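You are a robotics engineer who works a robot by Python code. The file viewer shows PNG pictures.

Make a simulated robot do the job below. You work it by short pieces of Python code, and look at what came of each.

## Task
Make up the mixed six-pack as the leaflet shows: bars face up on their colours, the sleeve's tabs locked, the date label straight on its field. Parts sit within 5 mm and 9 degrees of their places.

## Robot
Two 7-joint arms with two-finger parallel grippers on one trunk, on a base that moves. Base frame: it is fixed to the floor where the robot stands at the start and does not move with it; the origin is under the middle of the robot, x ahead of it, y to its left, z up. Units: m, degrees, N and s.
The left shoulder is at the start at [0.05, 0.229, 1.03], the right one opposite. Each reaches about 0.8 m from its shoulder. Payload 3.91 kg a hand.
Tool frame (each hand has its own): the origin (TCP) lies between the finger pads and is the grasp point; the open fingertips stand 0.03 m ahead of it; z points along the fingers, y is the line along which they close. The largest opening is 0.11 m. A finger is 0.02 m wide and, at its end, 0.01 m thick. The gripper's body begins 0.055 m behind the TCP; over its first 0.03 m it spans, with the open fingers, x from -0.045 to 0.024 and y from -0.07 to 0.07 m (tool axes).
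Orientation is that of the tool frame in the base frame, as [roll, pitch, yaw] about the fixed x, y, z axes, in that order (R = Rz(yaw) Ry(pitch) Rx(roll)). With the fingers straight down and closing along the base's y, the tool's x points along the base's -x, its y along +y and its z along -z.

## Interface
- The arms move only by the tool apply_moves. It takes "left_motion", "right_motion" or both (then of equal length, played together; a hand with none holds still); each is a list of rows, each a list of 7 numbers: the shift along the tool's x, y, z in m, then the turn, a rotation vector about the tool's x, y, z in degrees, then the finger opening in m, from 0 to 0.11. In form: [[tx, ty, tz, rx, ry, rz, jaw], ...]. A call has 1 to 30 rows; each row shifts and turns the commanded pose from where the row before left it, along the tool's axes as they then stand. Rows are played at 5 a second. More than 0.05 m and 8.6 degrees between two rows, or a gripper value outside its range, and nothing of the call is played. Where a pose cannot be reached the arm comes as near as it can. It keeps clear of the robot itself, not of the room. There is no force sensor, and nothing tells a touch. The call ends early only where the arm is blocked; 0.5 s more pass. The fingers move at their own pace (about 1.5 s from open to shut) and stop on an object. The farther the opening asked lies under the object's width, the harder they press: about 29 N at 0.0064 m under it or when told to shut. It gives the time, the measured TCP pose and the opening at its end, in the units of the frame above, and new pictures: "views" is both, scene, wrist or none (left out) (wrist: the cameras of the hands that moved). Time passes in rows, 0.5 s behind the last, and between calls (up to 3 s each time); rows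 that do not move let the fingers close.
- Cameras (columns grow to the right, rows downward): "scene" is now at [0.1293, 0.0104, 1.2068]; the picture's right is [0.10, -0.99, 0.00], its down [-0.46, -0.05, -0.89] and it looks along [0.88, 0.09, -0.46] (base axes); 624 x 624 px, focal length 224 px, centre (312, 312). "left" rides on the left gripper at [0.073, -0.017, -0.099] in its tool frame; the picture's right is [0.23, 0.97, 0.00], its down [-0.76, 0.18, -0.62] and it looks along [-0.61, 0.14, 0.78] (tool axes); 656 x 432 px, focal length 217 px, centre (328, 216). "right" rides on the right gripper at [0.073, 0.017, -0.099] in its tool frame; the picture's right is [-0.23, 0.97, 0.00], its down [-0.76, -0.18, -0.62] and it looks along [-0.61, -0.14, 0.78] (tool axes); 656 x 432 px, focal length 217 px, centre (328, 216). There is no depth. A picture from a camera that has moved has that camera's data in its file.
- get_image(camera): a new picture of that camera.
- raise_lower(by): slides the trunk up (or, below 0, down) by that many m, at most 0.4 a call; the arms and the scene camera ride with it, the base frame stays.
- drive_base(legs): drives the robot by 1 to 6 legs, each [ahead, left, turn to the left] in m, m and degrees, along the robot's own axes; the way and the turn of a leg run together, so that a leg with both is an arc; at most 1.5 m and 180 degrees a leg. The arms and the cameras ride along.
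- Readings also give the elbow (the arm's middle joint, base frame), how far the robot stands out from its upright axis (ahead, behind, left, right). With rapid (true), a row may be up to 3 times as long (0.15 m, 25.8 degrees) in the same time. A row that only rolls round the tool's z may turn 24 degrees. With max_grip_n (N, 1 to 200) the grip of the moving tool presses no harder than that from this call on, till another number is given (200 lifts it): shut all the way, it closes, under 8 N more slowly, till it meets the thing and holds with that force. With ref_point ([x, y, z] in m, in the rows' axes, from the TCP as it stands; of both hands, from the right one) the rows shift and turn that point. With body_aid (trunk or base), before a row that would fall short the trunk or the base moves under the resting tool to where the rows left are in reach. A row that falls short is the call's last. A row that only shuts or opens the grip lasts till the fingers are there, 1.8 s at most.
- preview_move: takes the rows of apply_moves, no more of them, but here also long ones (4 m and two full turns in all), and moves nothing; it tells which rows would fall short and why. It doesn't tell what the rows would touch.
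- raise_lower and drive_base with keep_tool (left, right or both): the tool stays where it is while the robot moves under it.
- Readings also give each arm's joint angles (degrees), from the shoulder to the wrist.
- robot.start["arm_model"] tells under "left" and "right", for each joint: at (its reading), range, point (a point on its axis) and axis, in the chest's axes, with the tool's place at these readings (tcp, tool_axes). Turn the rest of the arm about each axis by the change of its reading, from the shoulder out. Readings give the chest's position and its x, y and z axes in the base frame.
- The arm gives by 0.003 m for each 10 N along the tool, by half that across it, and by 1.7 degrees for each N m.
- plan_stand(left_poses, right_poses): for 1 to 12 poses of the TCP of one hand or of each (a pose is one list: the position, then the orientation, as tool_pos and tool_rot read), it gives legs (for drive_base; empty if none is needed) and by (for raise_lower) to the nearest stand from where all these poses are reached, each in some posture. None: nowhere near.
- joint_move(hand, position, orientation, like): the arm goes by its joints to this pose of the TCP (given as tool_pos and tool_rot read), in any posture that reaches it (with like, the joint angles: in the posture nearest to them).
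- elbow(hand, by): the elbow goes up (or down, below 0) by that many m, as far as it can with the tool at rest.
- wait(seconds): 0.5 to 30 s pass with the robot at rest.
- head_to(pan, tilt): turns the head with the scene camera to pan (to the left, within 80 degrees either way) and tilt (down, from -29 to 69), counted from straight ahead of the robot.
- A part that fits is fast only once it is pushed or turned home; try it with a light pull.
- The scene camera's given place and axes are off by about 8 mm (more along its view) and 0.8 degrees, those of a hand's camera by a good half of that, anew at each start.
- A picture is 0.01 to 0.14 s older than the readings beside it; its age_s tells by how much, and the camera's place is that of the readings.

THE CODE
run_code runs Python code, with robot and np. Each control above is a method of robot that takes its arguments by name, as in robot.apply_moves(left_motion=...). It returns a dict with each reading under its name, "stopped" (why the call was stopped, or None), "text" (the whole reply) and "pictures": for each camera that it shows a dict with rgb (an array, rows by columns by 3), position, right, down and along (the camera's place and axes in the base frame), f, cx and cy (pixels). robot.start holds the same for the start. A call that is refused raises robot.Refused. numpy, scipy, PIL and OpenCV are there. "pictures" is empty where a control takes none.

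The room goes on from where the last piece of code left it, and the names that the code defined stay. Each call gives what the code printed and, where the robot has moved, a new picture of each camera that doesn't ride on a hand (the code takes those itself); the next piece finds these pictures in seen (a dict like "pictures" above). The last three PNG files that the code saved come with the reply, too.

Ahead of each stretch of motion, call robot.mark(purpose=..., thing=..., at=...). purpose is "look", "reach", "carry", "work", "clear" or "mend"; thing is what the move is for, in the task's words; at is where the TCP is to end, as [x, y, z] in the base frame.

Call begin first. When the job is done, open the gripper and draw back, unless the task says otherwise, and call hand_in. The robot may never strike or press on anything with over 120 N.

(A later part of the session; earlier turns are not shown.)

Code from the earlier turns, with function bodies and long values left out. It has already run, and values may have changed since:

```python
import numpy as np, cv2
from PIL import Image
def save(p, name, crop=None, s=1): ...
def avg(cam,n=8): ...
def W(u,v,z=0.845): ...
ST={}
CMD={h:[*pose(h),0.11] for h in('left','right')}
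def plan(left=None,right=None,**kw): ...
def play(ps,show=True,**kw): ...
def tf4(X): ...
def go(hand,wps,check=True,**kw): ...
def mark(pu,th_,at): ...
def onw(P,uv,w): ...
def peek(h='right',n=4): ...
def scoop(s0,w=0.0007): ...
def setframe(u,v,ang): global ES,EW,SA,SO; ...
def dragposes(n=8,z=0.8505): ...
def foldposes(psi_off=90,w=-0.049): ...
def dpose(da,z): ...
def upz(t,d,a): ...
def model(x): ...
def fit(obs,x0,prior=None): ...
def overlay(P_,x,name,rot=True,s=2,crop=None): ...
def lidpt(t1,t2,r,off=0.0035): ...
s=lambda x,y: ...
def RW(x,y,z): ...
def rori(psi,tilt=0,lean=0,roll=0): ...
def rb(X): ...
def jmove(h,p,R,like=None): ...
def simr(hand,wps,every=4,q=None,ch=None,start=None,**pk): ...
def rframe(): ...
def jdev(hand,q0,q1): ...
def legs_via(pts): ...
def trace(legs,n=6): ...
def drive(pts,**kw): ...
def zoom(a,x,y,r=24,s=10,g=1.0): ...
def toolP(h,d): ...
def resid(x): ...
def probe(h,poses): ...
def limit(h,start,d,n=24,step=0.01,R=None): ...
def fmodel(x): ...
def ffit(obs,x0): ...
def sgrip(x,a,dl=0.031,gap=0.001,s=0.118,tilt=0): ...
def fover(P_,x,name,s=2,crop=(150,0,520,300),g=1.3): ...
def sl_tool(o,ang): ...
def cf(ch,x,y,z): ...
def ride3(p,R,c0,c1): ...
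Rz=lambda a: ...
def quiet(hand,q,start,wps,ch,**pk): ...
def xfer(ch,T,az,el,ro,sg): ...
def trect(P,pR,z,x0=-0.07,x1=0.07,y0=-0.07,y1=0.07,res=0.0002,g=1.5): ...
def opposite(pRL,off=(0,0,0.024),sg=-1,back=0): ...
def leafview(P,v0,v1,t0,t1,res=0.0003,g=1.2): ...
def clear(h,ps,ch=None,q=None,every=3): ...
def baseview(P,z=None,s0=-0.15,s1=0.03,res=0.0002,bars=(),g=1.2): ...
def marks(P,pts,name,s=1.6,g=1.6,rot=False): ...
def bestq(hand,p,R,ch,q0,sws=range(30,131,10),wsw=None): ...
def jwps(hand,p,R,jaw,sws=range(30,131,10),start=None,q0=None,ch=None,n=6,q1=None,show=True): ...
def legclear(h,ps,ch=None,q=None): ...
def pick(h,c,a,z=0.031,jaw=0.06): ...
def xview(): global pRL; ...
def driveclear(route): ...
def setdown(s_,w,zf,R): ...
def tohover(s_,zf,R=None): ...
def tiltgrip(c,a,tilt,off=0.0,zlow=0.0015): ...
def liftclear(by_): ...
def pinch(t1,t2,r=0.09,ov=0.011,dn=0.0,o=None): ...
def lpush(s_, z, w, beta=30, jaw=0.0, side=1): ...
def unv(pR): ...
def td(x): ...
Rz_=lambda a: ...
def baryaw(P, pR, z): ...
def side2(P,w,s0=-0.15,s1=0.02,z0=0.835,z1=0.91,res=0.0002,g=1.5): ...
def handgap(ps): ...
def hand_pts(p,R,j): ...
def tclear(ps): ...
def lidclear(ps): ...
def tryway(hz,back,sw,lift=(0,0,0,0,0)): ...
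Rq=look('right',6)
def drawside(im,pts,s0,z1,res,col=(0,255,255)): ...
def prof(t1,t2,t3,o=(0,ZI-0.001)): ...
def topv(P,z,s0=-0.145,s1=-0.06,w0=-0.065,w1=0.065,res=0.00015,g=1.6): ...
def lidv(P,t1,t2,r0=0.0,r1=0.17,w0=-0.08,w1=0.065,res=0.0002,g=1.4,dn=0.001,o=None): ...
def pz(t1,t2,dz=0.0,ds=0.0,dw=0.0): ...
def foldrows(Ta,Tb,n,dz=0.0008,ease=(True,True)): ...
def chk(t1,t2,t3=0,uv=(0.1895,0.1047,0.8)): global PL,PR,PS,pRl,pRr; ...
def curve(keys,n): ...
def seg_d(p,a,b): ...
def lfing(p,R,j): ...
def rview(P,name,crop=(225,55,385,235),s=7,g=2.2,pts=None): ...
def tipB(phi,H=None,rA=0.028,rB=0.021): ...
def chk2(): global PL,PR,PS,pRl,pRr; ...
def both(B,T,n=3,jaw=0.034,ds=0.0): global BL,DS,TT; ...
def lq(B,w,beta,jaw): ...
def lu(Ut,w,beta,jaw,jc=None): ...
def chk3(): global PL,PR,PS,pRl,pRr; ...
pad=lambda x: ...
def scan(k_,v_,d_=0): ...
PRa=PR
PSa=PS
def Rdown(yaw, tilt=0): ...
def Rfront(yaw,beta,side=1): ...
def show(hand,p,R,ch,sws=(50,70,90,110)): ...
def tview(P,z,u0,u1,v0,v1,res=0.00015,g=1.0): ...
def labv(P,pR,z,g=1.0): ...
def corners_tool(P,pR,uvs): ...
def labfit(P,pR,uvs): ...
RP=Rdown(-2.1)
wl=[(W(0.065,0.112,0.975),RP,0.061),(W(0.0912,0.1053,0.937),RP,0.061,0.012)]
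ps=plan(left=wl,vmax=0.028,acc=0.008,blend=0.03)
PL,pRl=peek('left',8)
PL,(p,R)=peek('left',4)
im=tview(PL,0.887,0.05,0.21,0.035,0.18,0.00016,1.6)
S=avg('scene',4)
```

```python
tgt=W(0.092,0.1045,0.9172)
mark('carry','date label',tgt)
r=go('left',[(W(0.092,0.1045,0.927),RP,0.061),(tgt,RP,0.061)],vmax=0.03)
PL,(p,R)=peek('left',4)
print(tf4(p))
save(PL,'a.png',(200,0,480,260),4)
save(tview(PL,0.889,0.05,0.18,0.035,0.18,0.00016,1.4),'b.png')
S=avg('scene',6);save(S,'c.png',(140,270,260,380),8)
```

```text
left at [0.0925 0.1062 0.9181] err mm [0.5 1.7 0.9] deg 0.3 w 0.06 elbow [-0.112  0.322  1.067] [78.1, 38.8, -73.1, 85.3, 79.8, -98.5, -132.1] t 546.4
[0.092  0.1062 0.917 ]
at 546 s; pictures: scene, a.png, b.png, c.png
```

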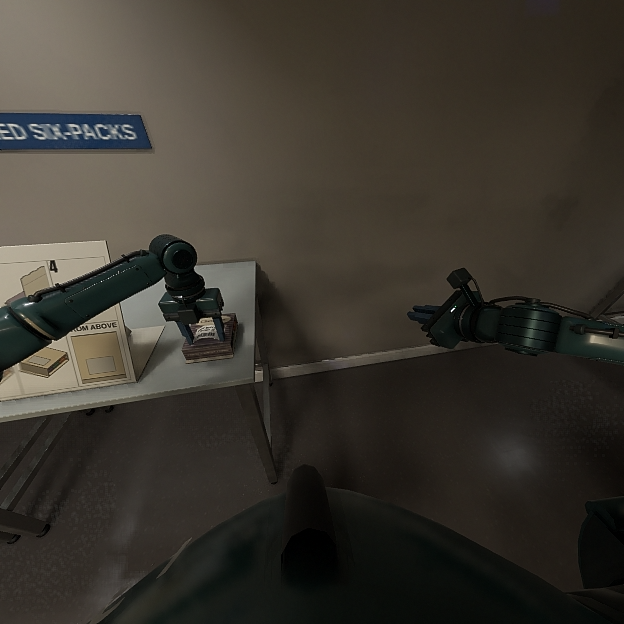

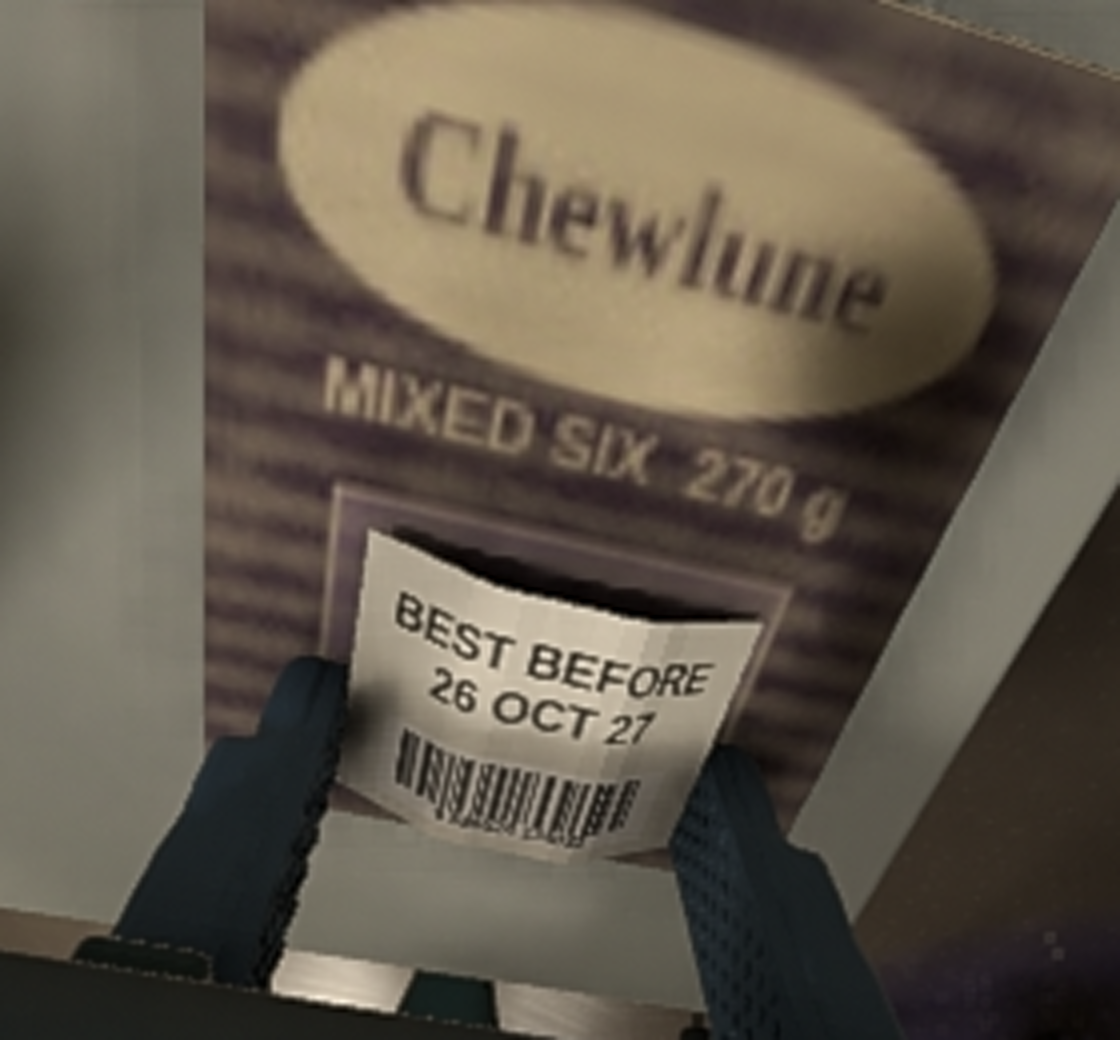

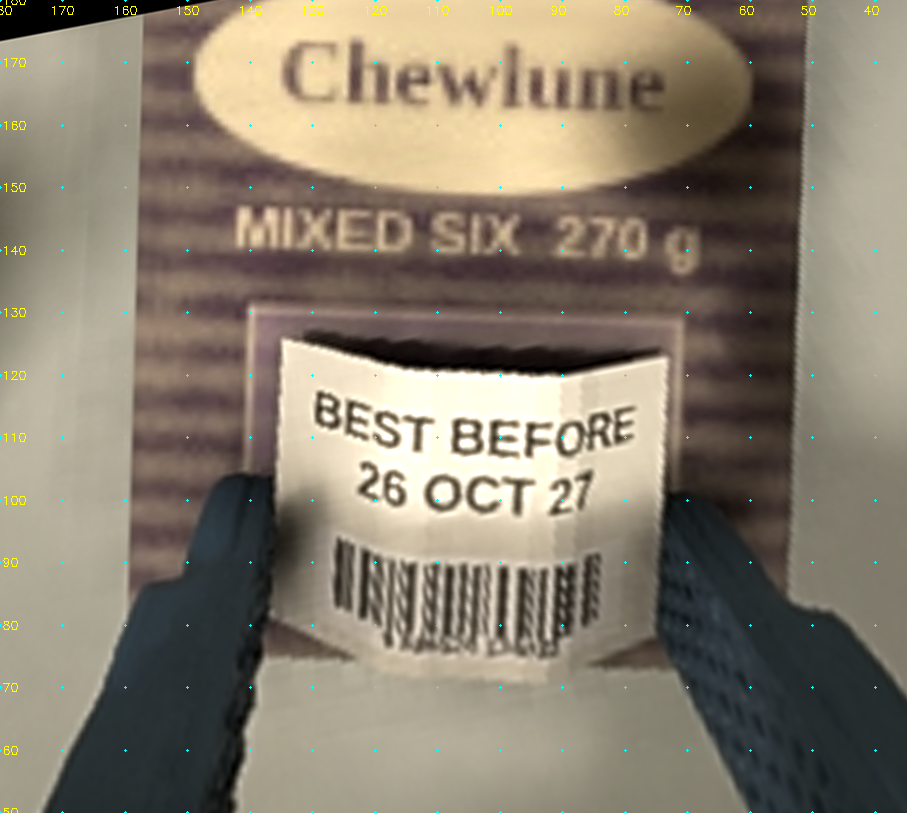

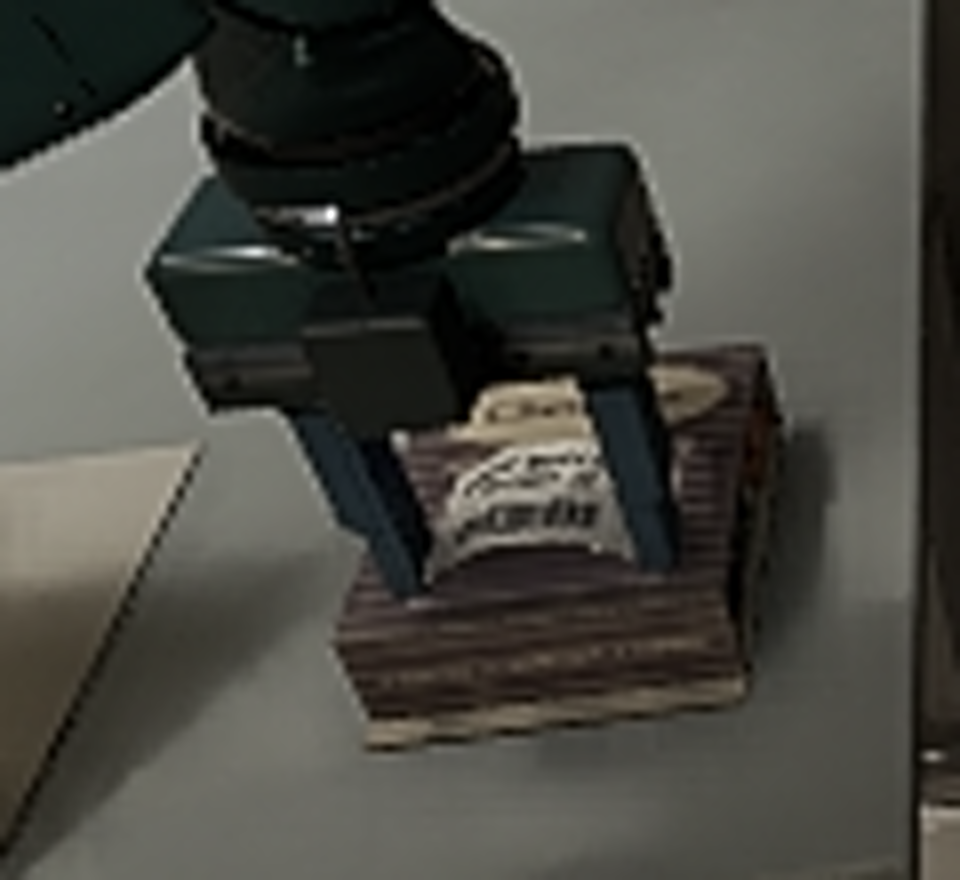

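```python
p0=CMD['left'][0].copy()
ps={'left':[(p0,RP,0.0645),(p0,RP,0.068),(p0,RP,0.072),(p0,RP,0.076)]}
r=play(ps)
PL,(p,R)=peek('left',4)
print(tf4(p))
save(PL,'a.png',(200,0,480,260),4)
save(tview(PL,0.8875,0.05,0.18,0.035,0.18,0.00016,1.4),'b.png')
S=avg('scene',6);save(S,'c.png',(140,270,260,380),8)
```

```text
left at [0.0924 0.1064 0.9181] err mm [0.4 1.9 0.9] deg 0.14 w 0.0757 elbow [-0.111  0.321  1.066] [78.1, 38.8, -73.0, 85.2, 79.9, -98.6, -132.2] t 547.6
[0.0919 0.1065 0.917 ]
at 548 s; pictures: scene, a.png, b.png, c.png
```

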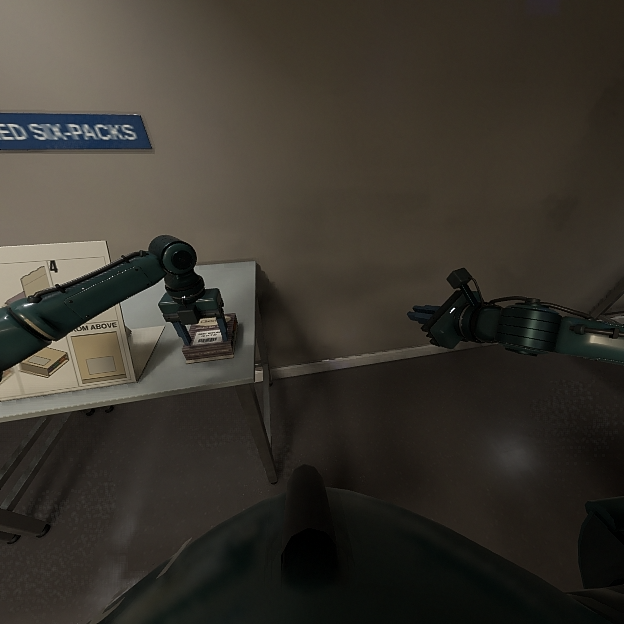

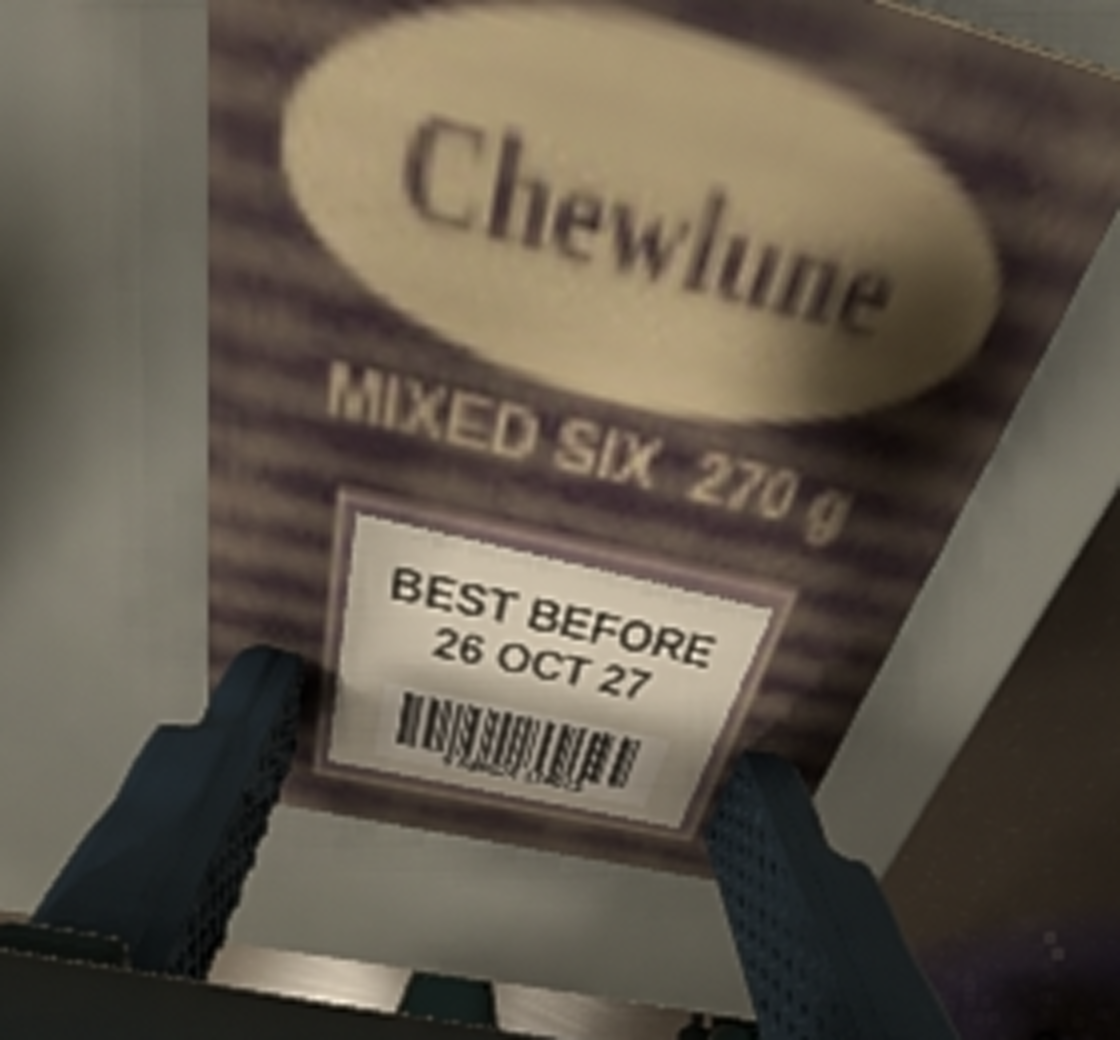

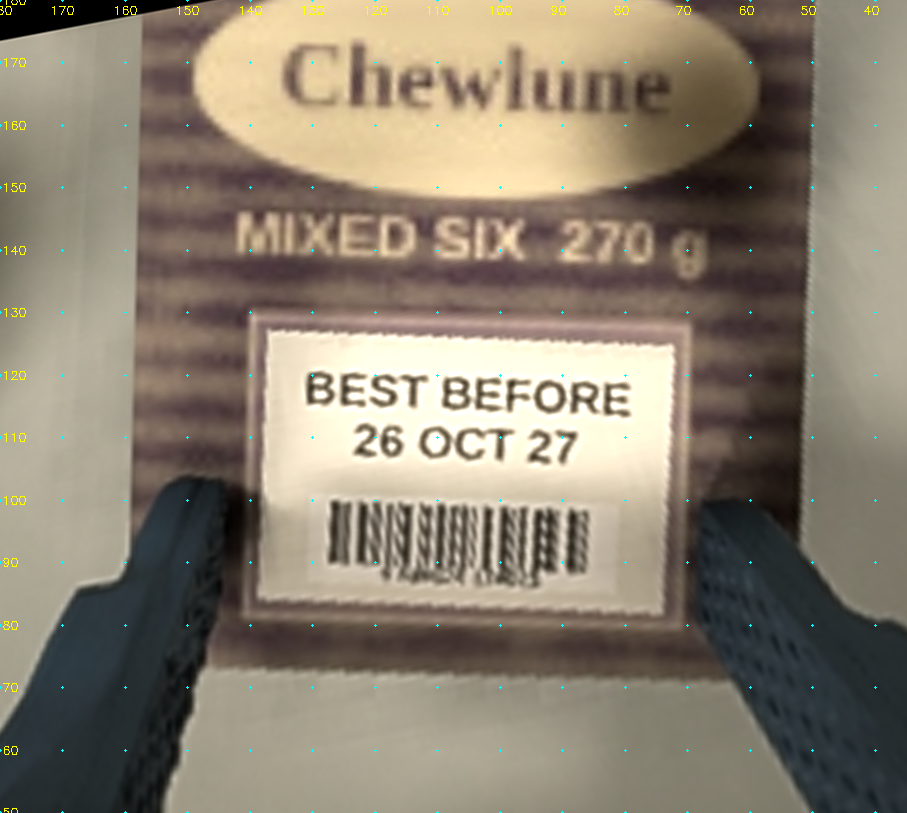

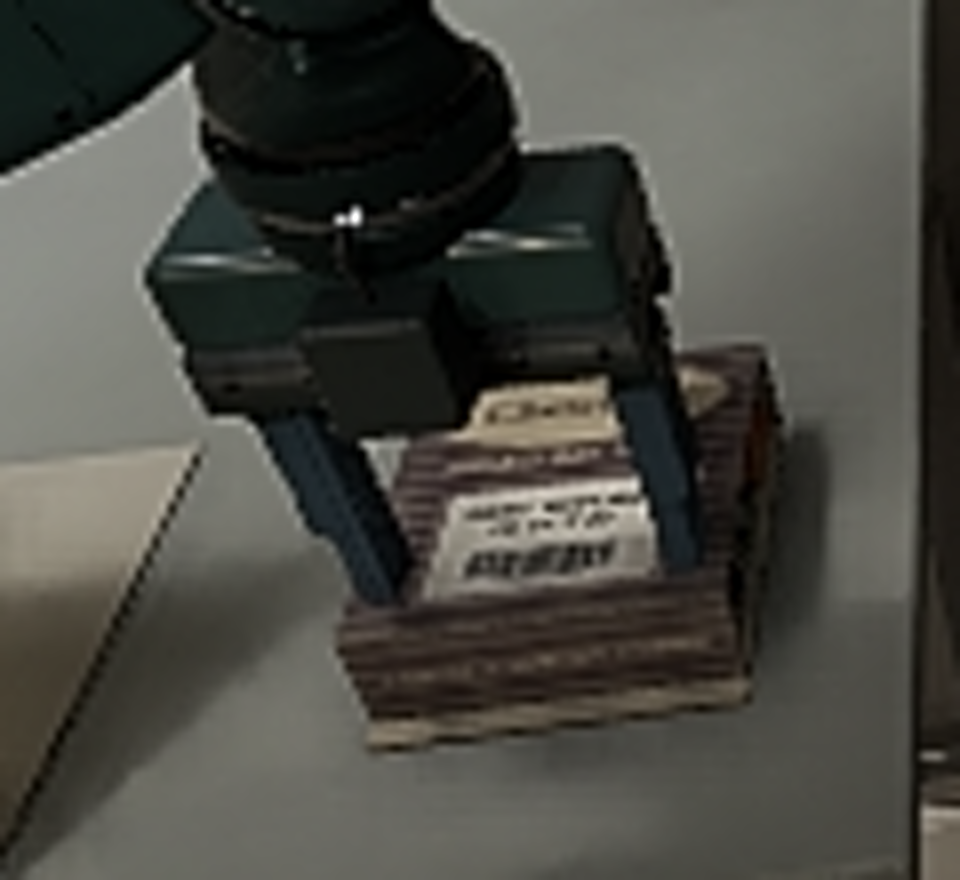

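```python
uc,vc=0.1042,0.1035
mark('work','date label',W(uc,vc,0.912))
ps={'left':[(W(0.0925,0.1045,0.923),RP,0.076),(W(0.095,0.1042,0.929),RP,0.076),(W(0.099,0.104,0.932),RP,0.05),(W(0.102,0.1037,0.932),RP,0.03),(W(uc,vc,0.931),RP,0.012),(W(uc,vc,0.928),RP,0.002),(W(uc,vc,0.924),RP,0.002),(W(uc,vc,0.920),RP,0.002),(W(uc,vc,0.917),RP,0.002),(W(uc,vc,0.9145),RP,0.002),(W(uc,vc,0.912),RP,0.002),(W(uc,vc,0.912),RP,0.002),(W(uc,vc,0.912),RP,0.002)]}
r=play(ps,max_grip_n=200)
PL,(p,R)=peek('left',4)
print(tf4(p))
save(PL,'a.png',(200,0,480,260),4)
S=avg('scene',6);save(S,'c.png',(140,270,260,380),8)
```

```text
left at [0.1057 0.1062 0.9187] err mm [1.5 2.7 6.7] deg 0.22 w 0.0001 elbow [-0.111  0.314  1.073] [79.2, 37.3, -74.3, 81.3, 80.1, -97.5, -134.1] t 550.3
[0.1046 0.1054 0.9169]
at 550 s; pictures: scene, a.png, c.png
```

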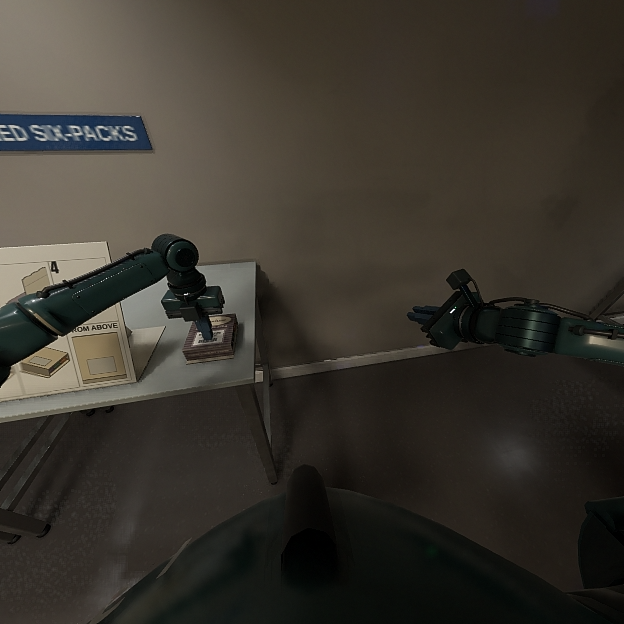

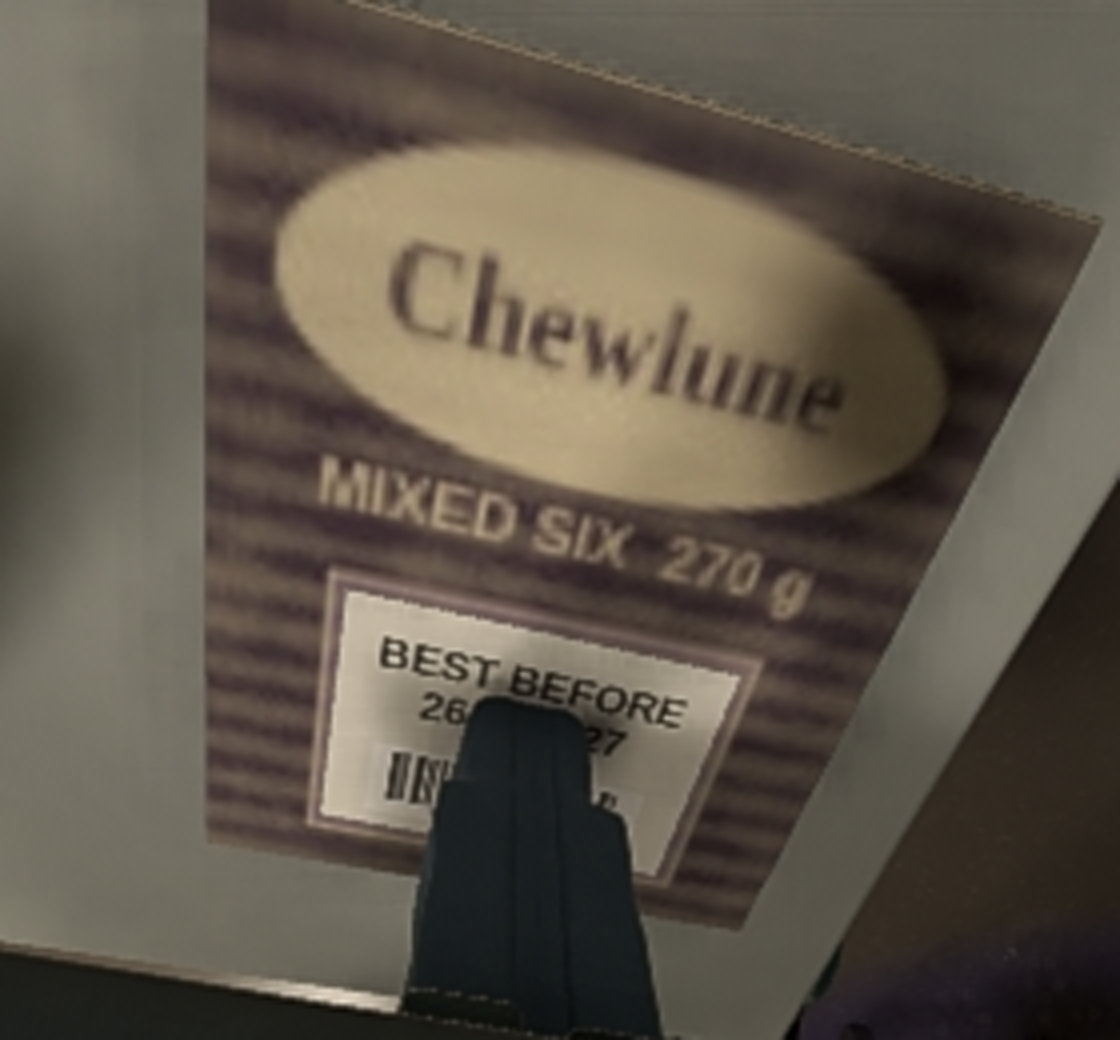

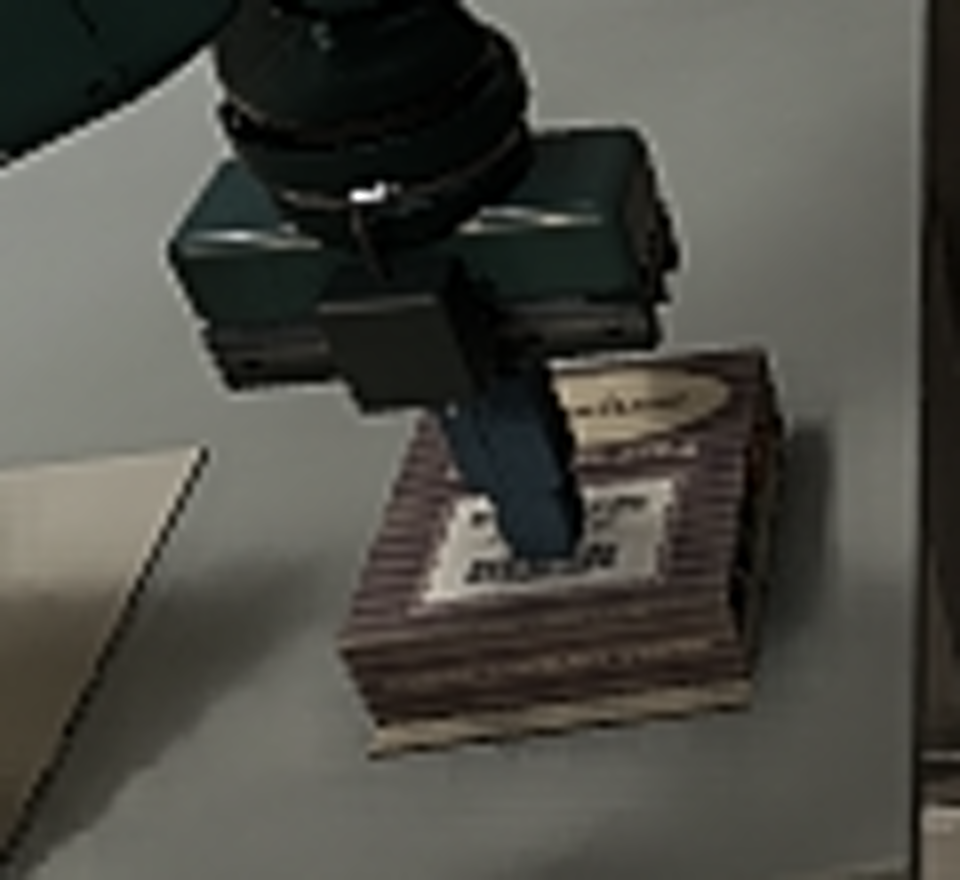

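```python
mark('work','date label',W(uc,vc,0.911))
j=0.040
zs=[(0.917,0.002),(0.923,0.002),(0.928,0.002),(0.930,0.015),(0.930,0.03),(0.928,j),(0.924,j),(0.920,j),(0.917,j),(0.914,j),(0.911,j),(0.911,j),(0.911,j),(0.911,j)]
r=play({'left':[(W(uc,vc,z),RP,w) for z,w in zs]})
PL,(p,R)=peek('left',4)
print(tf4(p))
save(PL,'a.png',(200,0,480,260),4)
S=avg('scene',6);save(S,'c.png',(140,270,260,380),8)
```

```text
left at [0.105  0.1049 0.9185] err mm [0.8 1.4 7.5] deg 0.17 w 0.0403 elbow [-0.108  0.316  1.072] [78.9, 37.2, -73.9, 81.3, 79.8, -97.7, -134.1] t 553.4
[0.1042 0.1049 0.9181]
at 553 s; pictures: scene, a.png, c.png
```

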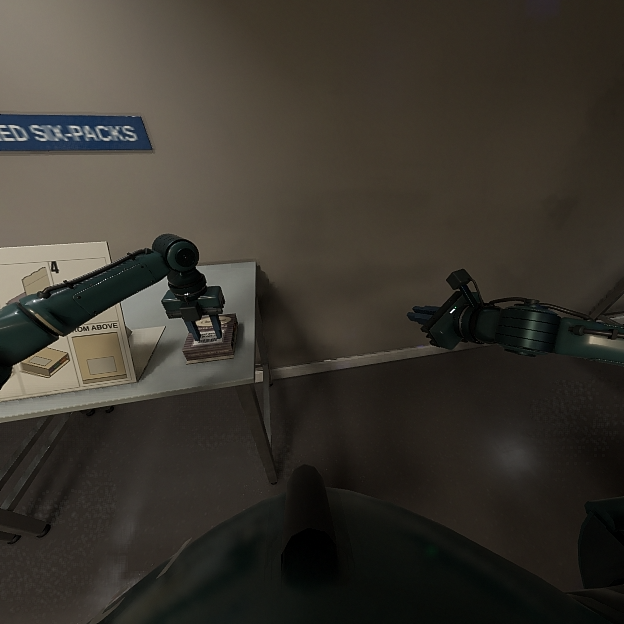

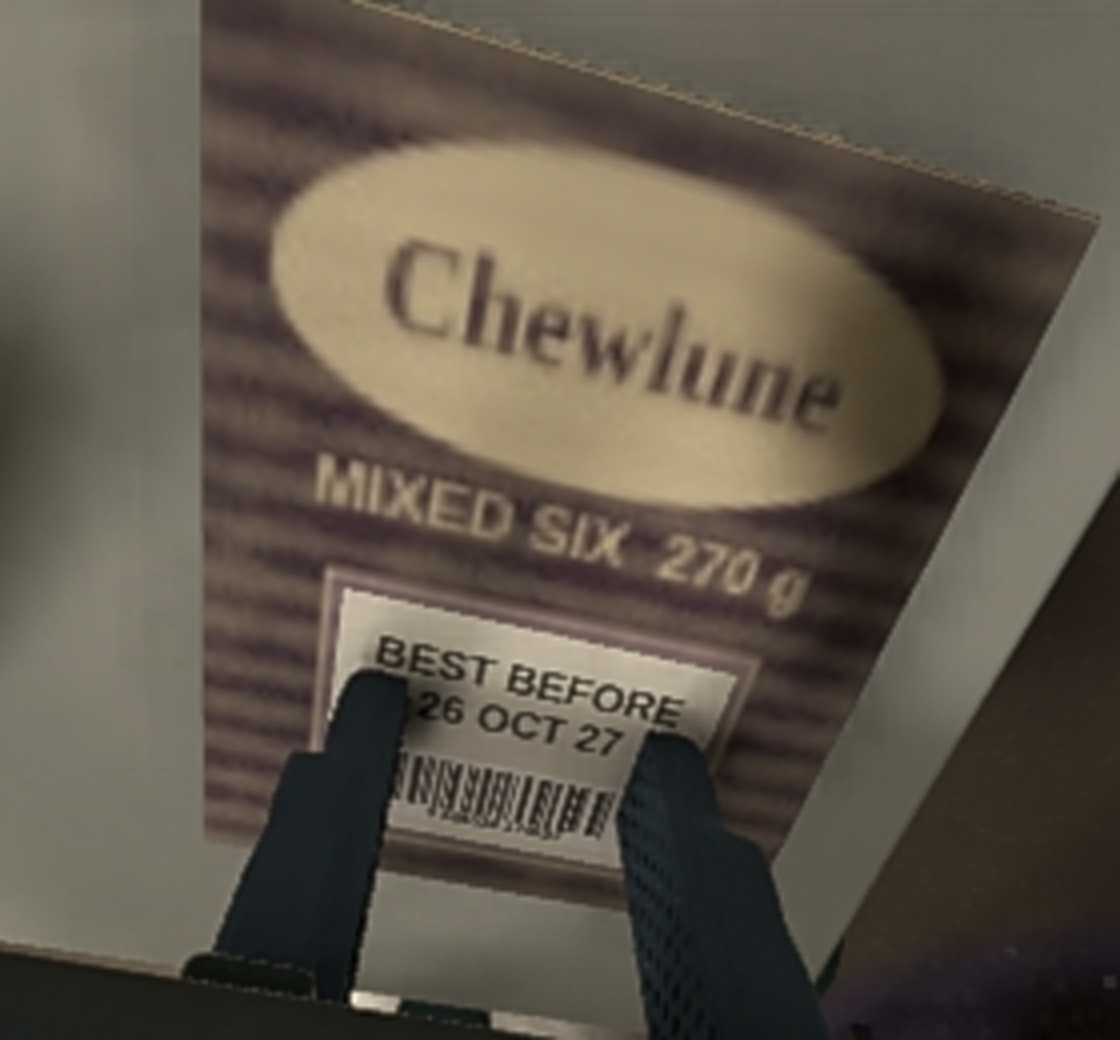

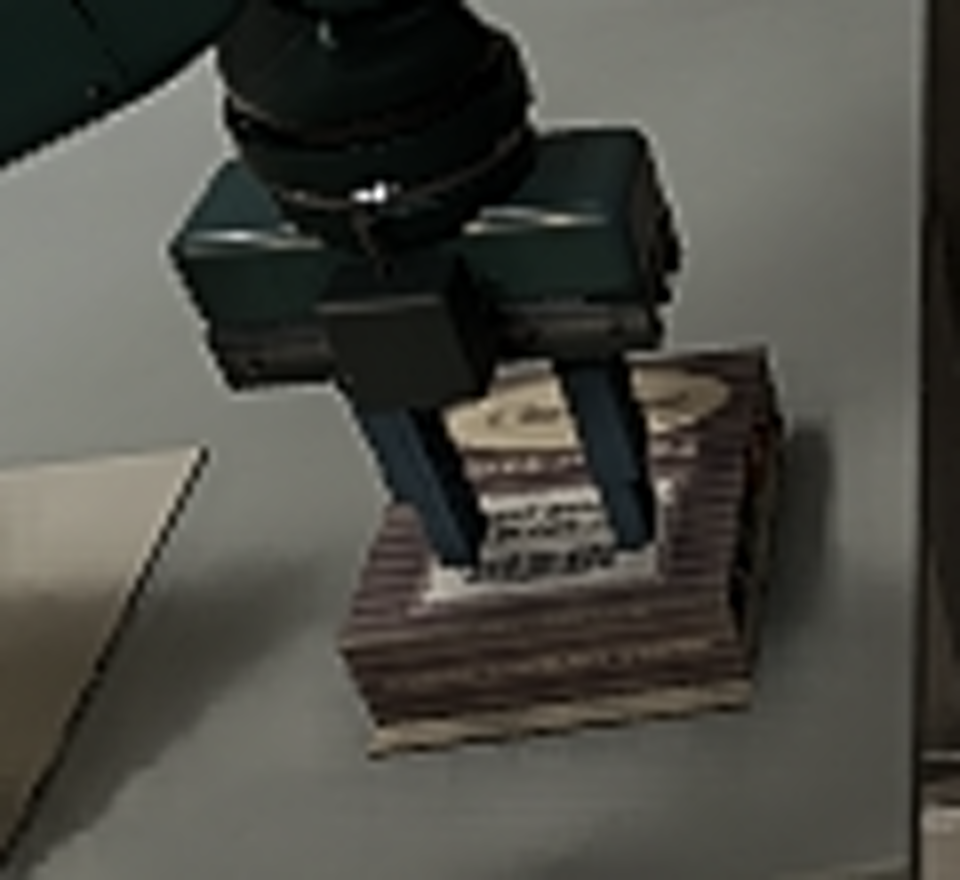

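```python
end=W(0.085,0.1035,0.985)
mark('clear','date label',end)
zs=[(uc,0.916,j),(uc,0.922,j),(uc,0.932,j),(0.101,0.946,0.055),(0.096,0.961,0.07),(0.090,0.974,0.085),(0.0865,0.982,0.095),(0.085,0.985,0.10)]
pr,Rr,_=CMD['right']
r=play({'left':[(W(u,vc,z),RP,w) for u,z,w in zs],'right':[(pr,Rr,min(0.10,0.009+0.014*(i+1))) for i in range(len(zs))]})
PL,(p,R)=peek('left',6)
print(tf4(p))
save(tview(PL,0.8875,0.05,0.21,0.035,0.18,0.00016,1.4),'b.png')
S=avg('scene',8);save(S,'c.png',(160,295,260,380),10)
PR,(p2,R2)=peek('right',6)
save(PR,'a.png',None,2)
```

```text
left at [0.0837 0.104  0.9857] err mm [-1.3  0.5  0.7] deg 0.1 w 0.1006 elbow [-0.111  0.321  1.099] [85.2, 38.9, -72.0, 86.3, 85.1, -104.8, -130.1] t 555.4
right at [-0.0031 -0.3827  0.9693] err mm [-0.3 -0.1  1. ] deg 0.24 w 0.1005 elbow [-0.392 -0.593  1.13 ] [112.2, 80.7, -125.2, 130.4, 28.6, -36.3, -141.7] t 555.4
[0.0843 0.1044 0.9852]
at 555 s; pictures: scene, b.png, c.png, a.png
```

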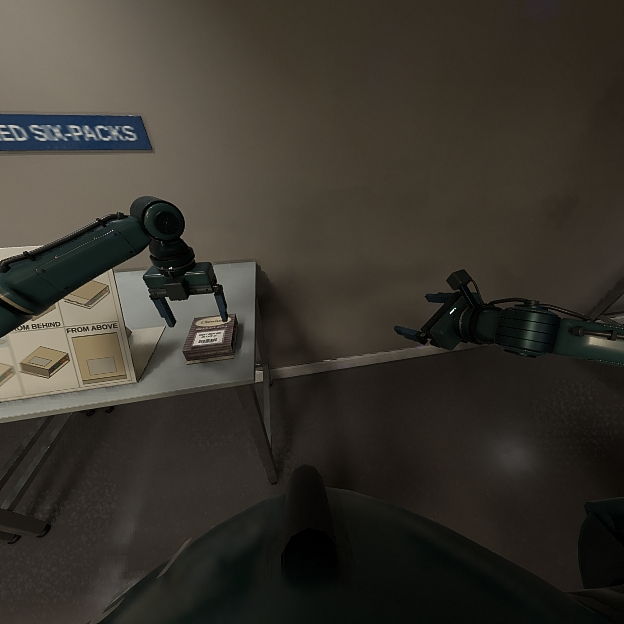

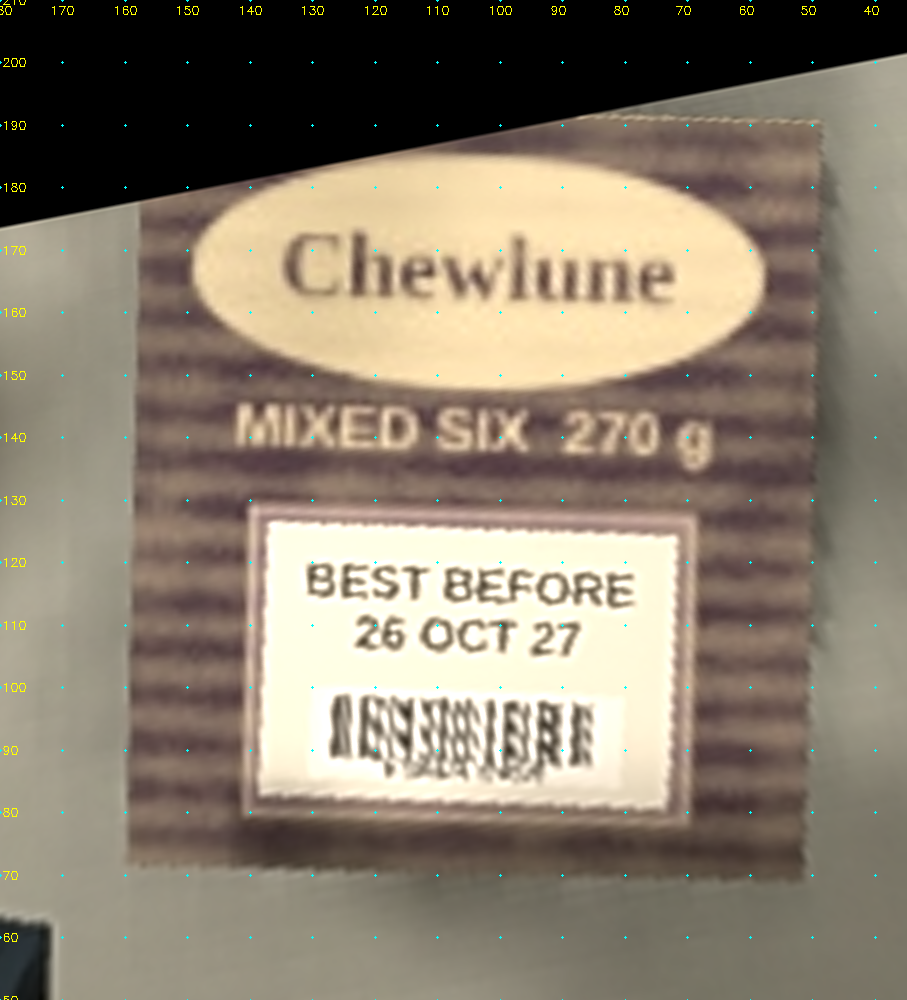

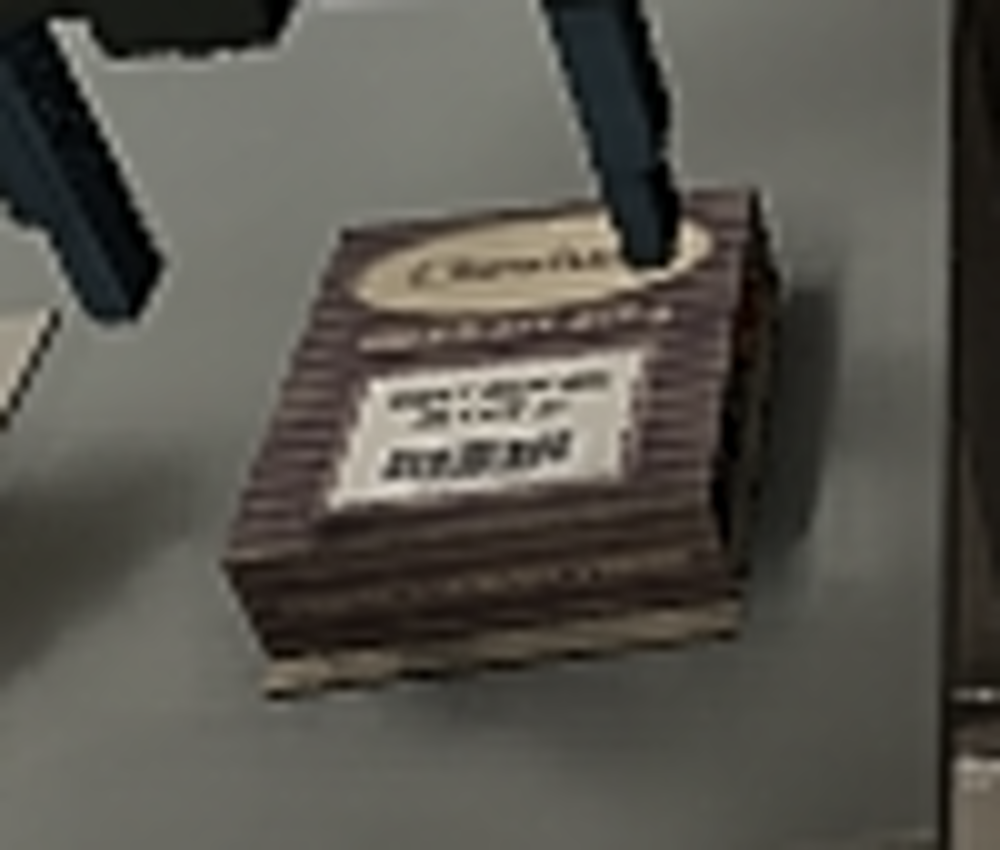

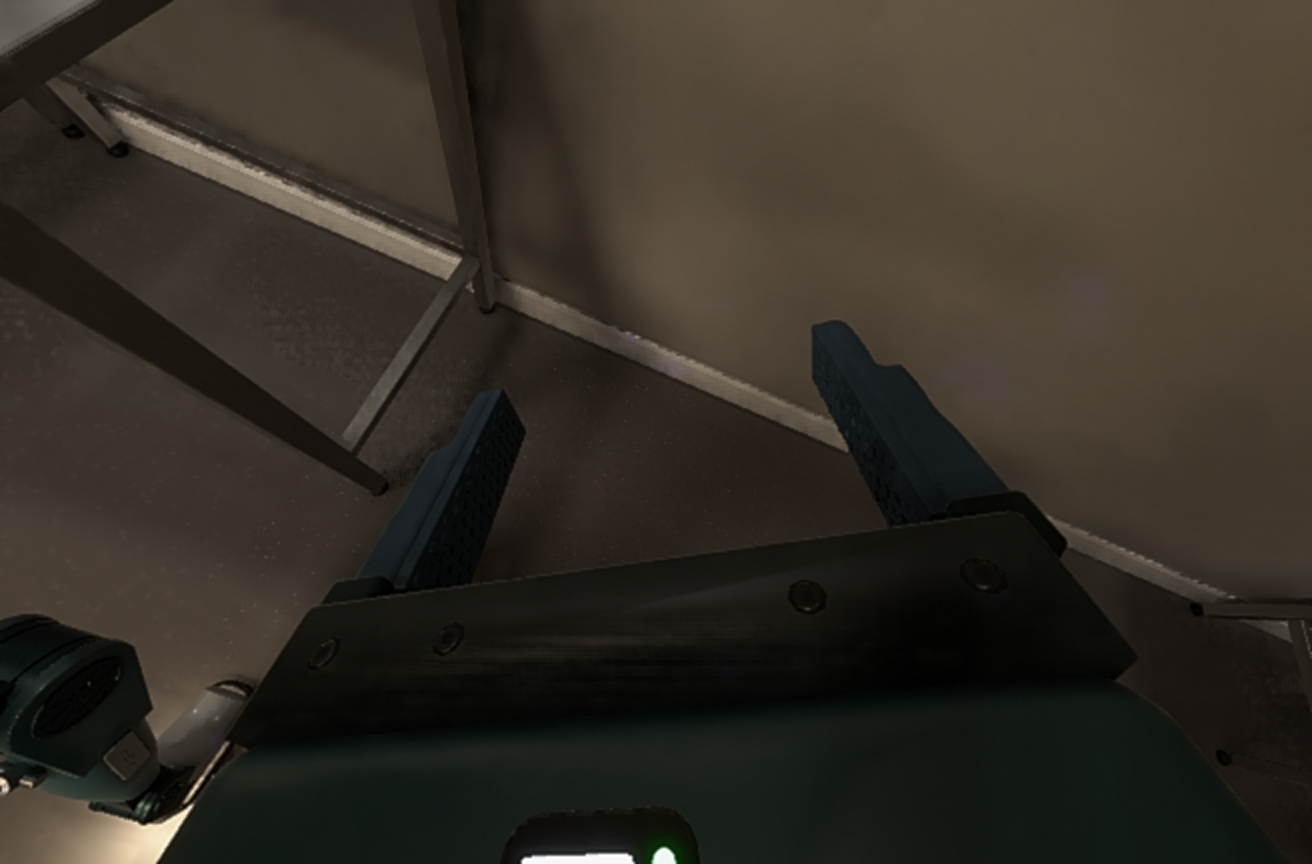

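```python
import os,glob
fs=sorted(glob.glob('*.png'),key=os.path.getmtime)
print(os.getcwd(),fs)
pics={k:v for k,v in globals().items() if isinstance(v,dict) and 'rgb' in v}
for k,v in pics.items():
    print(k,np.asarray(v['rgb']).shape,np.round(v['position'],3),np.round(v['along'],2))
```

```text
/workdir/runs/start0 ['map.png', 'z0.png', 'z2.png', 'z.png', 'r0.png', 'r.png', 's.png', 'l.png', 'b.png', 'c.png', 'a.png']
S0 (624, 624, 3) [0.129 0.01  1.207] [ 0.88  0.09 -0.46]
L0 (432, 656, 3) [ 0.302 -0.167  1.287] [-0.1   0.62 -0.78]
S2 (624, 624, 3) [ 0.749 -0.414  1.368] [-0.09  0.78 -0.61]
L2 (432, 656, 3) [-0.198  0.678  0.528] [ 0.11 -0.61 -0.78]
P (432, 656, 3) [ 0.608 -0.109  1.112] [ 0.07  0.61 -0.79]
R3 (432, 656, 3) [ 0.738 -0.121  1.169] [ 0.37  0.51 -0.78]
R4 (432, 656, 3) [-0.1   -0.219  0.327] [-0.6   0.18 -0.78]
R5 (432, 656, 3) [0.185 0.182 0.304] [-0.53 -0.35 -0.78]
R6 (432, 656, 3) [0.19  0.253 0.178] [-0.39 -0.49 -0.78]
R7 (432, 656, 3) [0.209 0.233 0.136] [-0.44 -0.43 -0.79]
R8 (432, 656, 3) [0.209 0.233 0.136] [-0.44 -0.43 -0.79]
R9 (432, 656, 3) [0.522 0.031 1.093] [ 0.15 -0.6  -0.79]
R10 (432, 656, 3) [0.806 0.452 1.093] [-0.14 -0.03 -0.99]
R11 (432, 656, 3) [0.916 0.565 1.023] [-0.15  0.03 -0.99]
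R12 (432, 656, 3) [0.913 0.564 1.005] [-0.16  0.03 -0.99]
L3 (432, 656, 3) [-0.213  0.546  0.554] [ 0.62 -0.02 -0.78]
S5 (624, 624, 3) [ 0.646 -0.55   1.259] [-0.18  0.68 -0.71]
R13 (432, 656, 3) [0.865 0.071 1.092] [-0.14 -0.14 -0.98]
R14 (432, 656, 3) [0.872 0.001 0.989] [-0.05  0.61 -0.79]
R15 (432, 656, 3) [ 0.866 -0.001  0.982] [-0.04  0.62 -0.79]
R16 (432, 656, 3) [ 0.725 -0.037  1.14 ] [-0.24  0.56 -0.79]
R17 (432, 656, 3) [0.937 0.02  1.041] [-0.73  0.44 -0.53]
Q (432, 656, 3) [0.731 0.02  0.975] [-0.63  0.01 -0.77]
L4 (432, 656, 3) [-0.214  0.548  0.269] [ 0.62 -0.02 -0.78]
S6 (624, 624, 3) [ 0.609 -0.36   1.274] [ 0.21  0.76 -0.62]
L5 (432, 656, 3) [-0.22   0.553  0.187] [ 0.61 -0.04 -0.79]
R18 (432, 656, 3) [ 0.611 -0.106  1.119] [ 0.07  0.6  -0.8 ]
cL5 (432, 656, 3) [ 0.302 -0.167  1.287] [-0.1   0.62 -0.78]
cR18 (432, 656, 3) [ 0.609 -0.11   1.112] [ 0.07  0.61 -0.79]
Ps (624, 624, 3) [ 0.609 -0.36   1.274] [ 0.21  0.76 -0.62]
Pl (432, 656, 3) [ 0.302 -0.167  1.287] [-0.1   0.62 -0.78]
Pr (432, 656, 3) [ 0.611 -0.106  1.119] [ 0.07  0.6  -0.8 ]
R0b (432, 656, 3) [ 0.611 -0.106  1.119] [ 0.07  0.6  -0.8 ]
S0b (624, 624, 3) [ 0.609 -0.36   1.274] [ 0.21  0.76 -0.62]
S1b (624, 624, 3) [ 0.495 -0.412  1.279] [-0.75  0.33 -0.57]
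L1 (432, 656, 3) [ 0.094 -0.364  0.528] [ 0.61  0.1  -0.78]
L6 (432, 656, 3) [-0.222  0.554  0.133] [ 0.62 -0.04 -0.79]
L7 (432, 656, 3) [-0.183  0.585  0.344] [ 0.61 -0.04 -0.79]
L1c (432, 656, 3) [ 0.091 -0.366  0.531] [ 0.61  0.1  -0.79]
RP5 (432, 656, 3) [0.182 0.179 0.312] [-0.52 -0.34 -0.78]
RP6 (432, 656, 3) [0.186 0.252 0.184] [-0.38 -0.49 -0.78]
Lq (432, 656, 3) [0.36  0.03  0.973] [ 0.84 -0.43 -0.33]
LEAF_R (432, 656, 3) [0.318 0.206 1.094] [ 0.34 -0.51 -0.79]
Sx (624, 624, 3) [ 0.594 -0.43   1.272] [ 0.21  0.76 -0.62]
R10_ (432, 656, 3) [ 0.527 -0.005  0.985] [ 0.61  0.1  -0.79]
Rq (432, 656, 3) [ 0.974 -0.167  1.01 ] [-0.79  0.62 -0.01]
LH (432, 656, 3) [ 0.252 -0.113  0.233] [-0.03  0.62 -0.78]
PS (624, 624, 3) [ 0.244 -0.271  1.273] [ 0.79  0.01 -0.62]
LH2 (432, 656, 3) [0.265 0.059 0.242] [ 0.46 -0.42 -0.79]
Rq2 (432, 656, 3) [0.735 0.018 0.976] [-0.63 -0.01 -0.78]
RA (432, 656, 3) [5.780e-01 1.000e-03 1.064e+00] [ 0.63 -0.01 -0.77]
LA (432, 656, 3) [0.36  0.03  0.973] [ 0.84 -0.43 -0.33]
PR (432, 656, 3) [ 0.58  -0.498  1.081] [ 0.41 -0.04 -0.91]
PL (432, 656, 3) [0.685 0.021 1.087] [-0.57 -0.24 -0.79]
v_ (432, 656, 3) [0.518 0.02  0.978] [ 0.69 -0.46 -0.56]
PRa (432, 656, 3) [ 0.691 -0.148  0.897] [ 0.44  0.89 -0.15]
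PLa (432, 656, 3) [0.755 0.661 1.063] [-0.56 -0.25 -0.79]
PSa (624, 624, 3) [ 0.594 -0.43   1.271] [ 0.21  0.76 -0.62]
PRx (432, 656, 3) [0.436 0.206 1.081] [ 0.38 -0.15 -0.91]
PL0 (432, 656, 3) [0.574 0.075 1.092] [-0.57 -0.24 -0.79]
S (624, 624, 3) [ 0.244 -0.27   1.275] [ 0.79  0.01 -0.62]
at 555 s; pictures: none, as the robot has not moved
```

```python
save(Rq,'a.png',None,2)
save(PRa,'b.png',None,2)
save(PSa,'c.png',None,2)
```

```text
at 555 s; pictures: a.png, b.png, c.png
```

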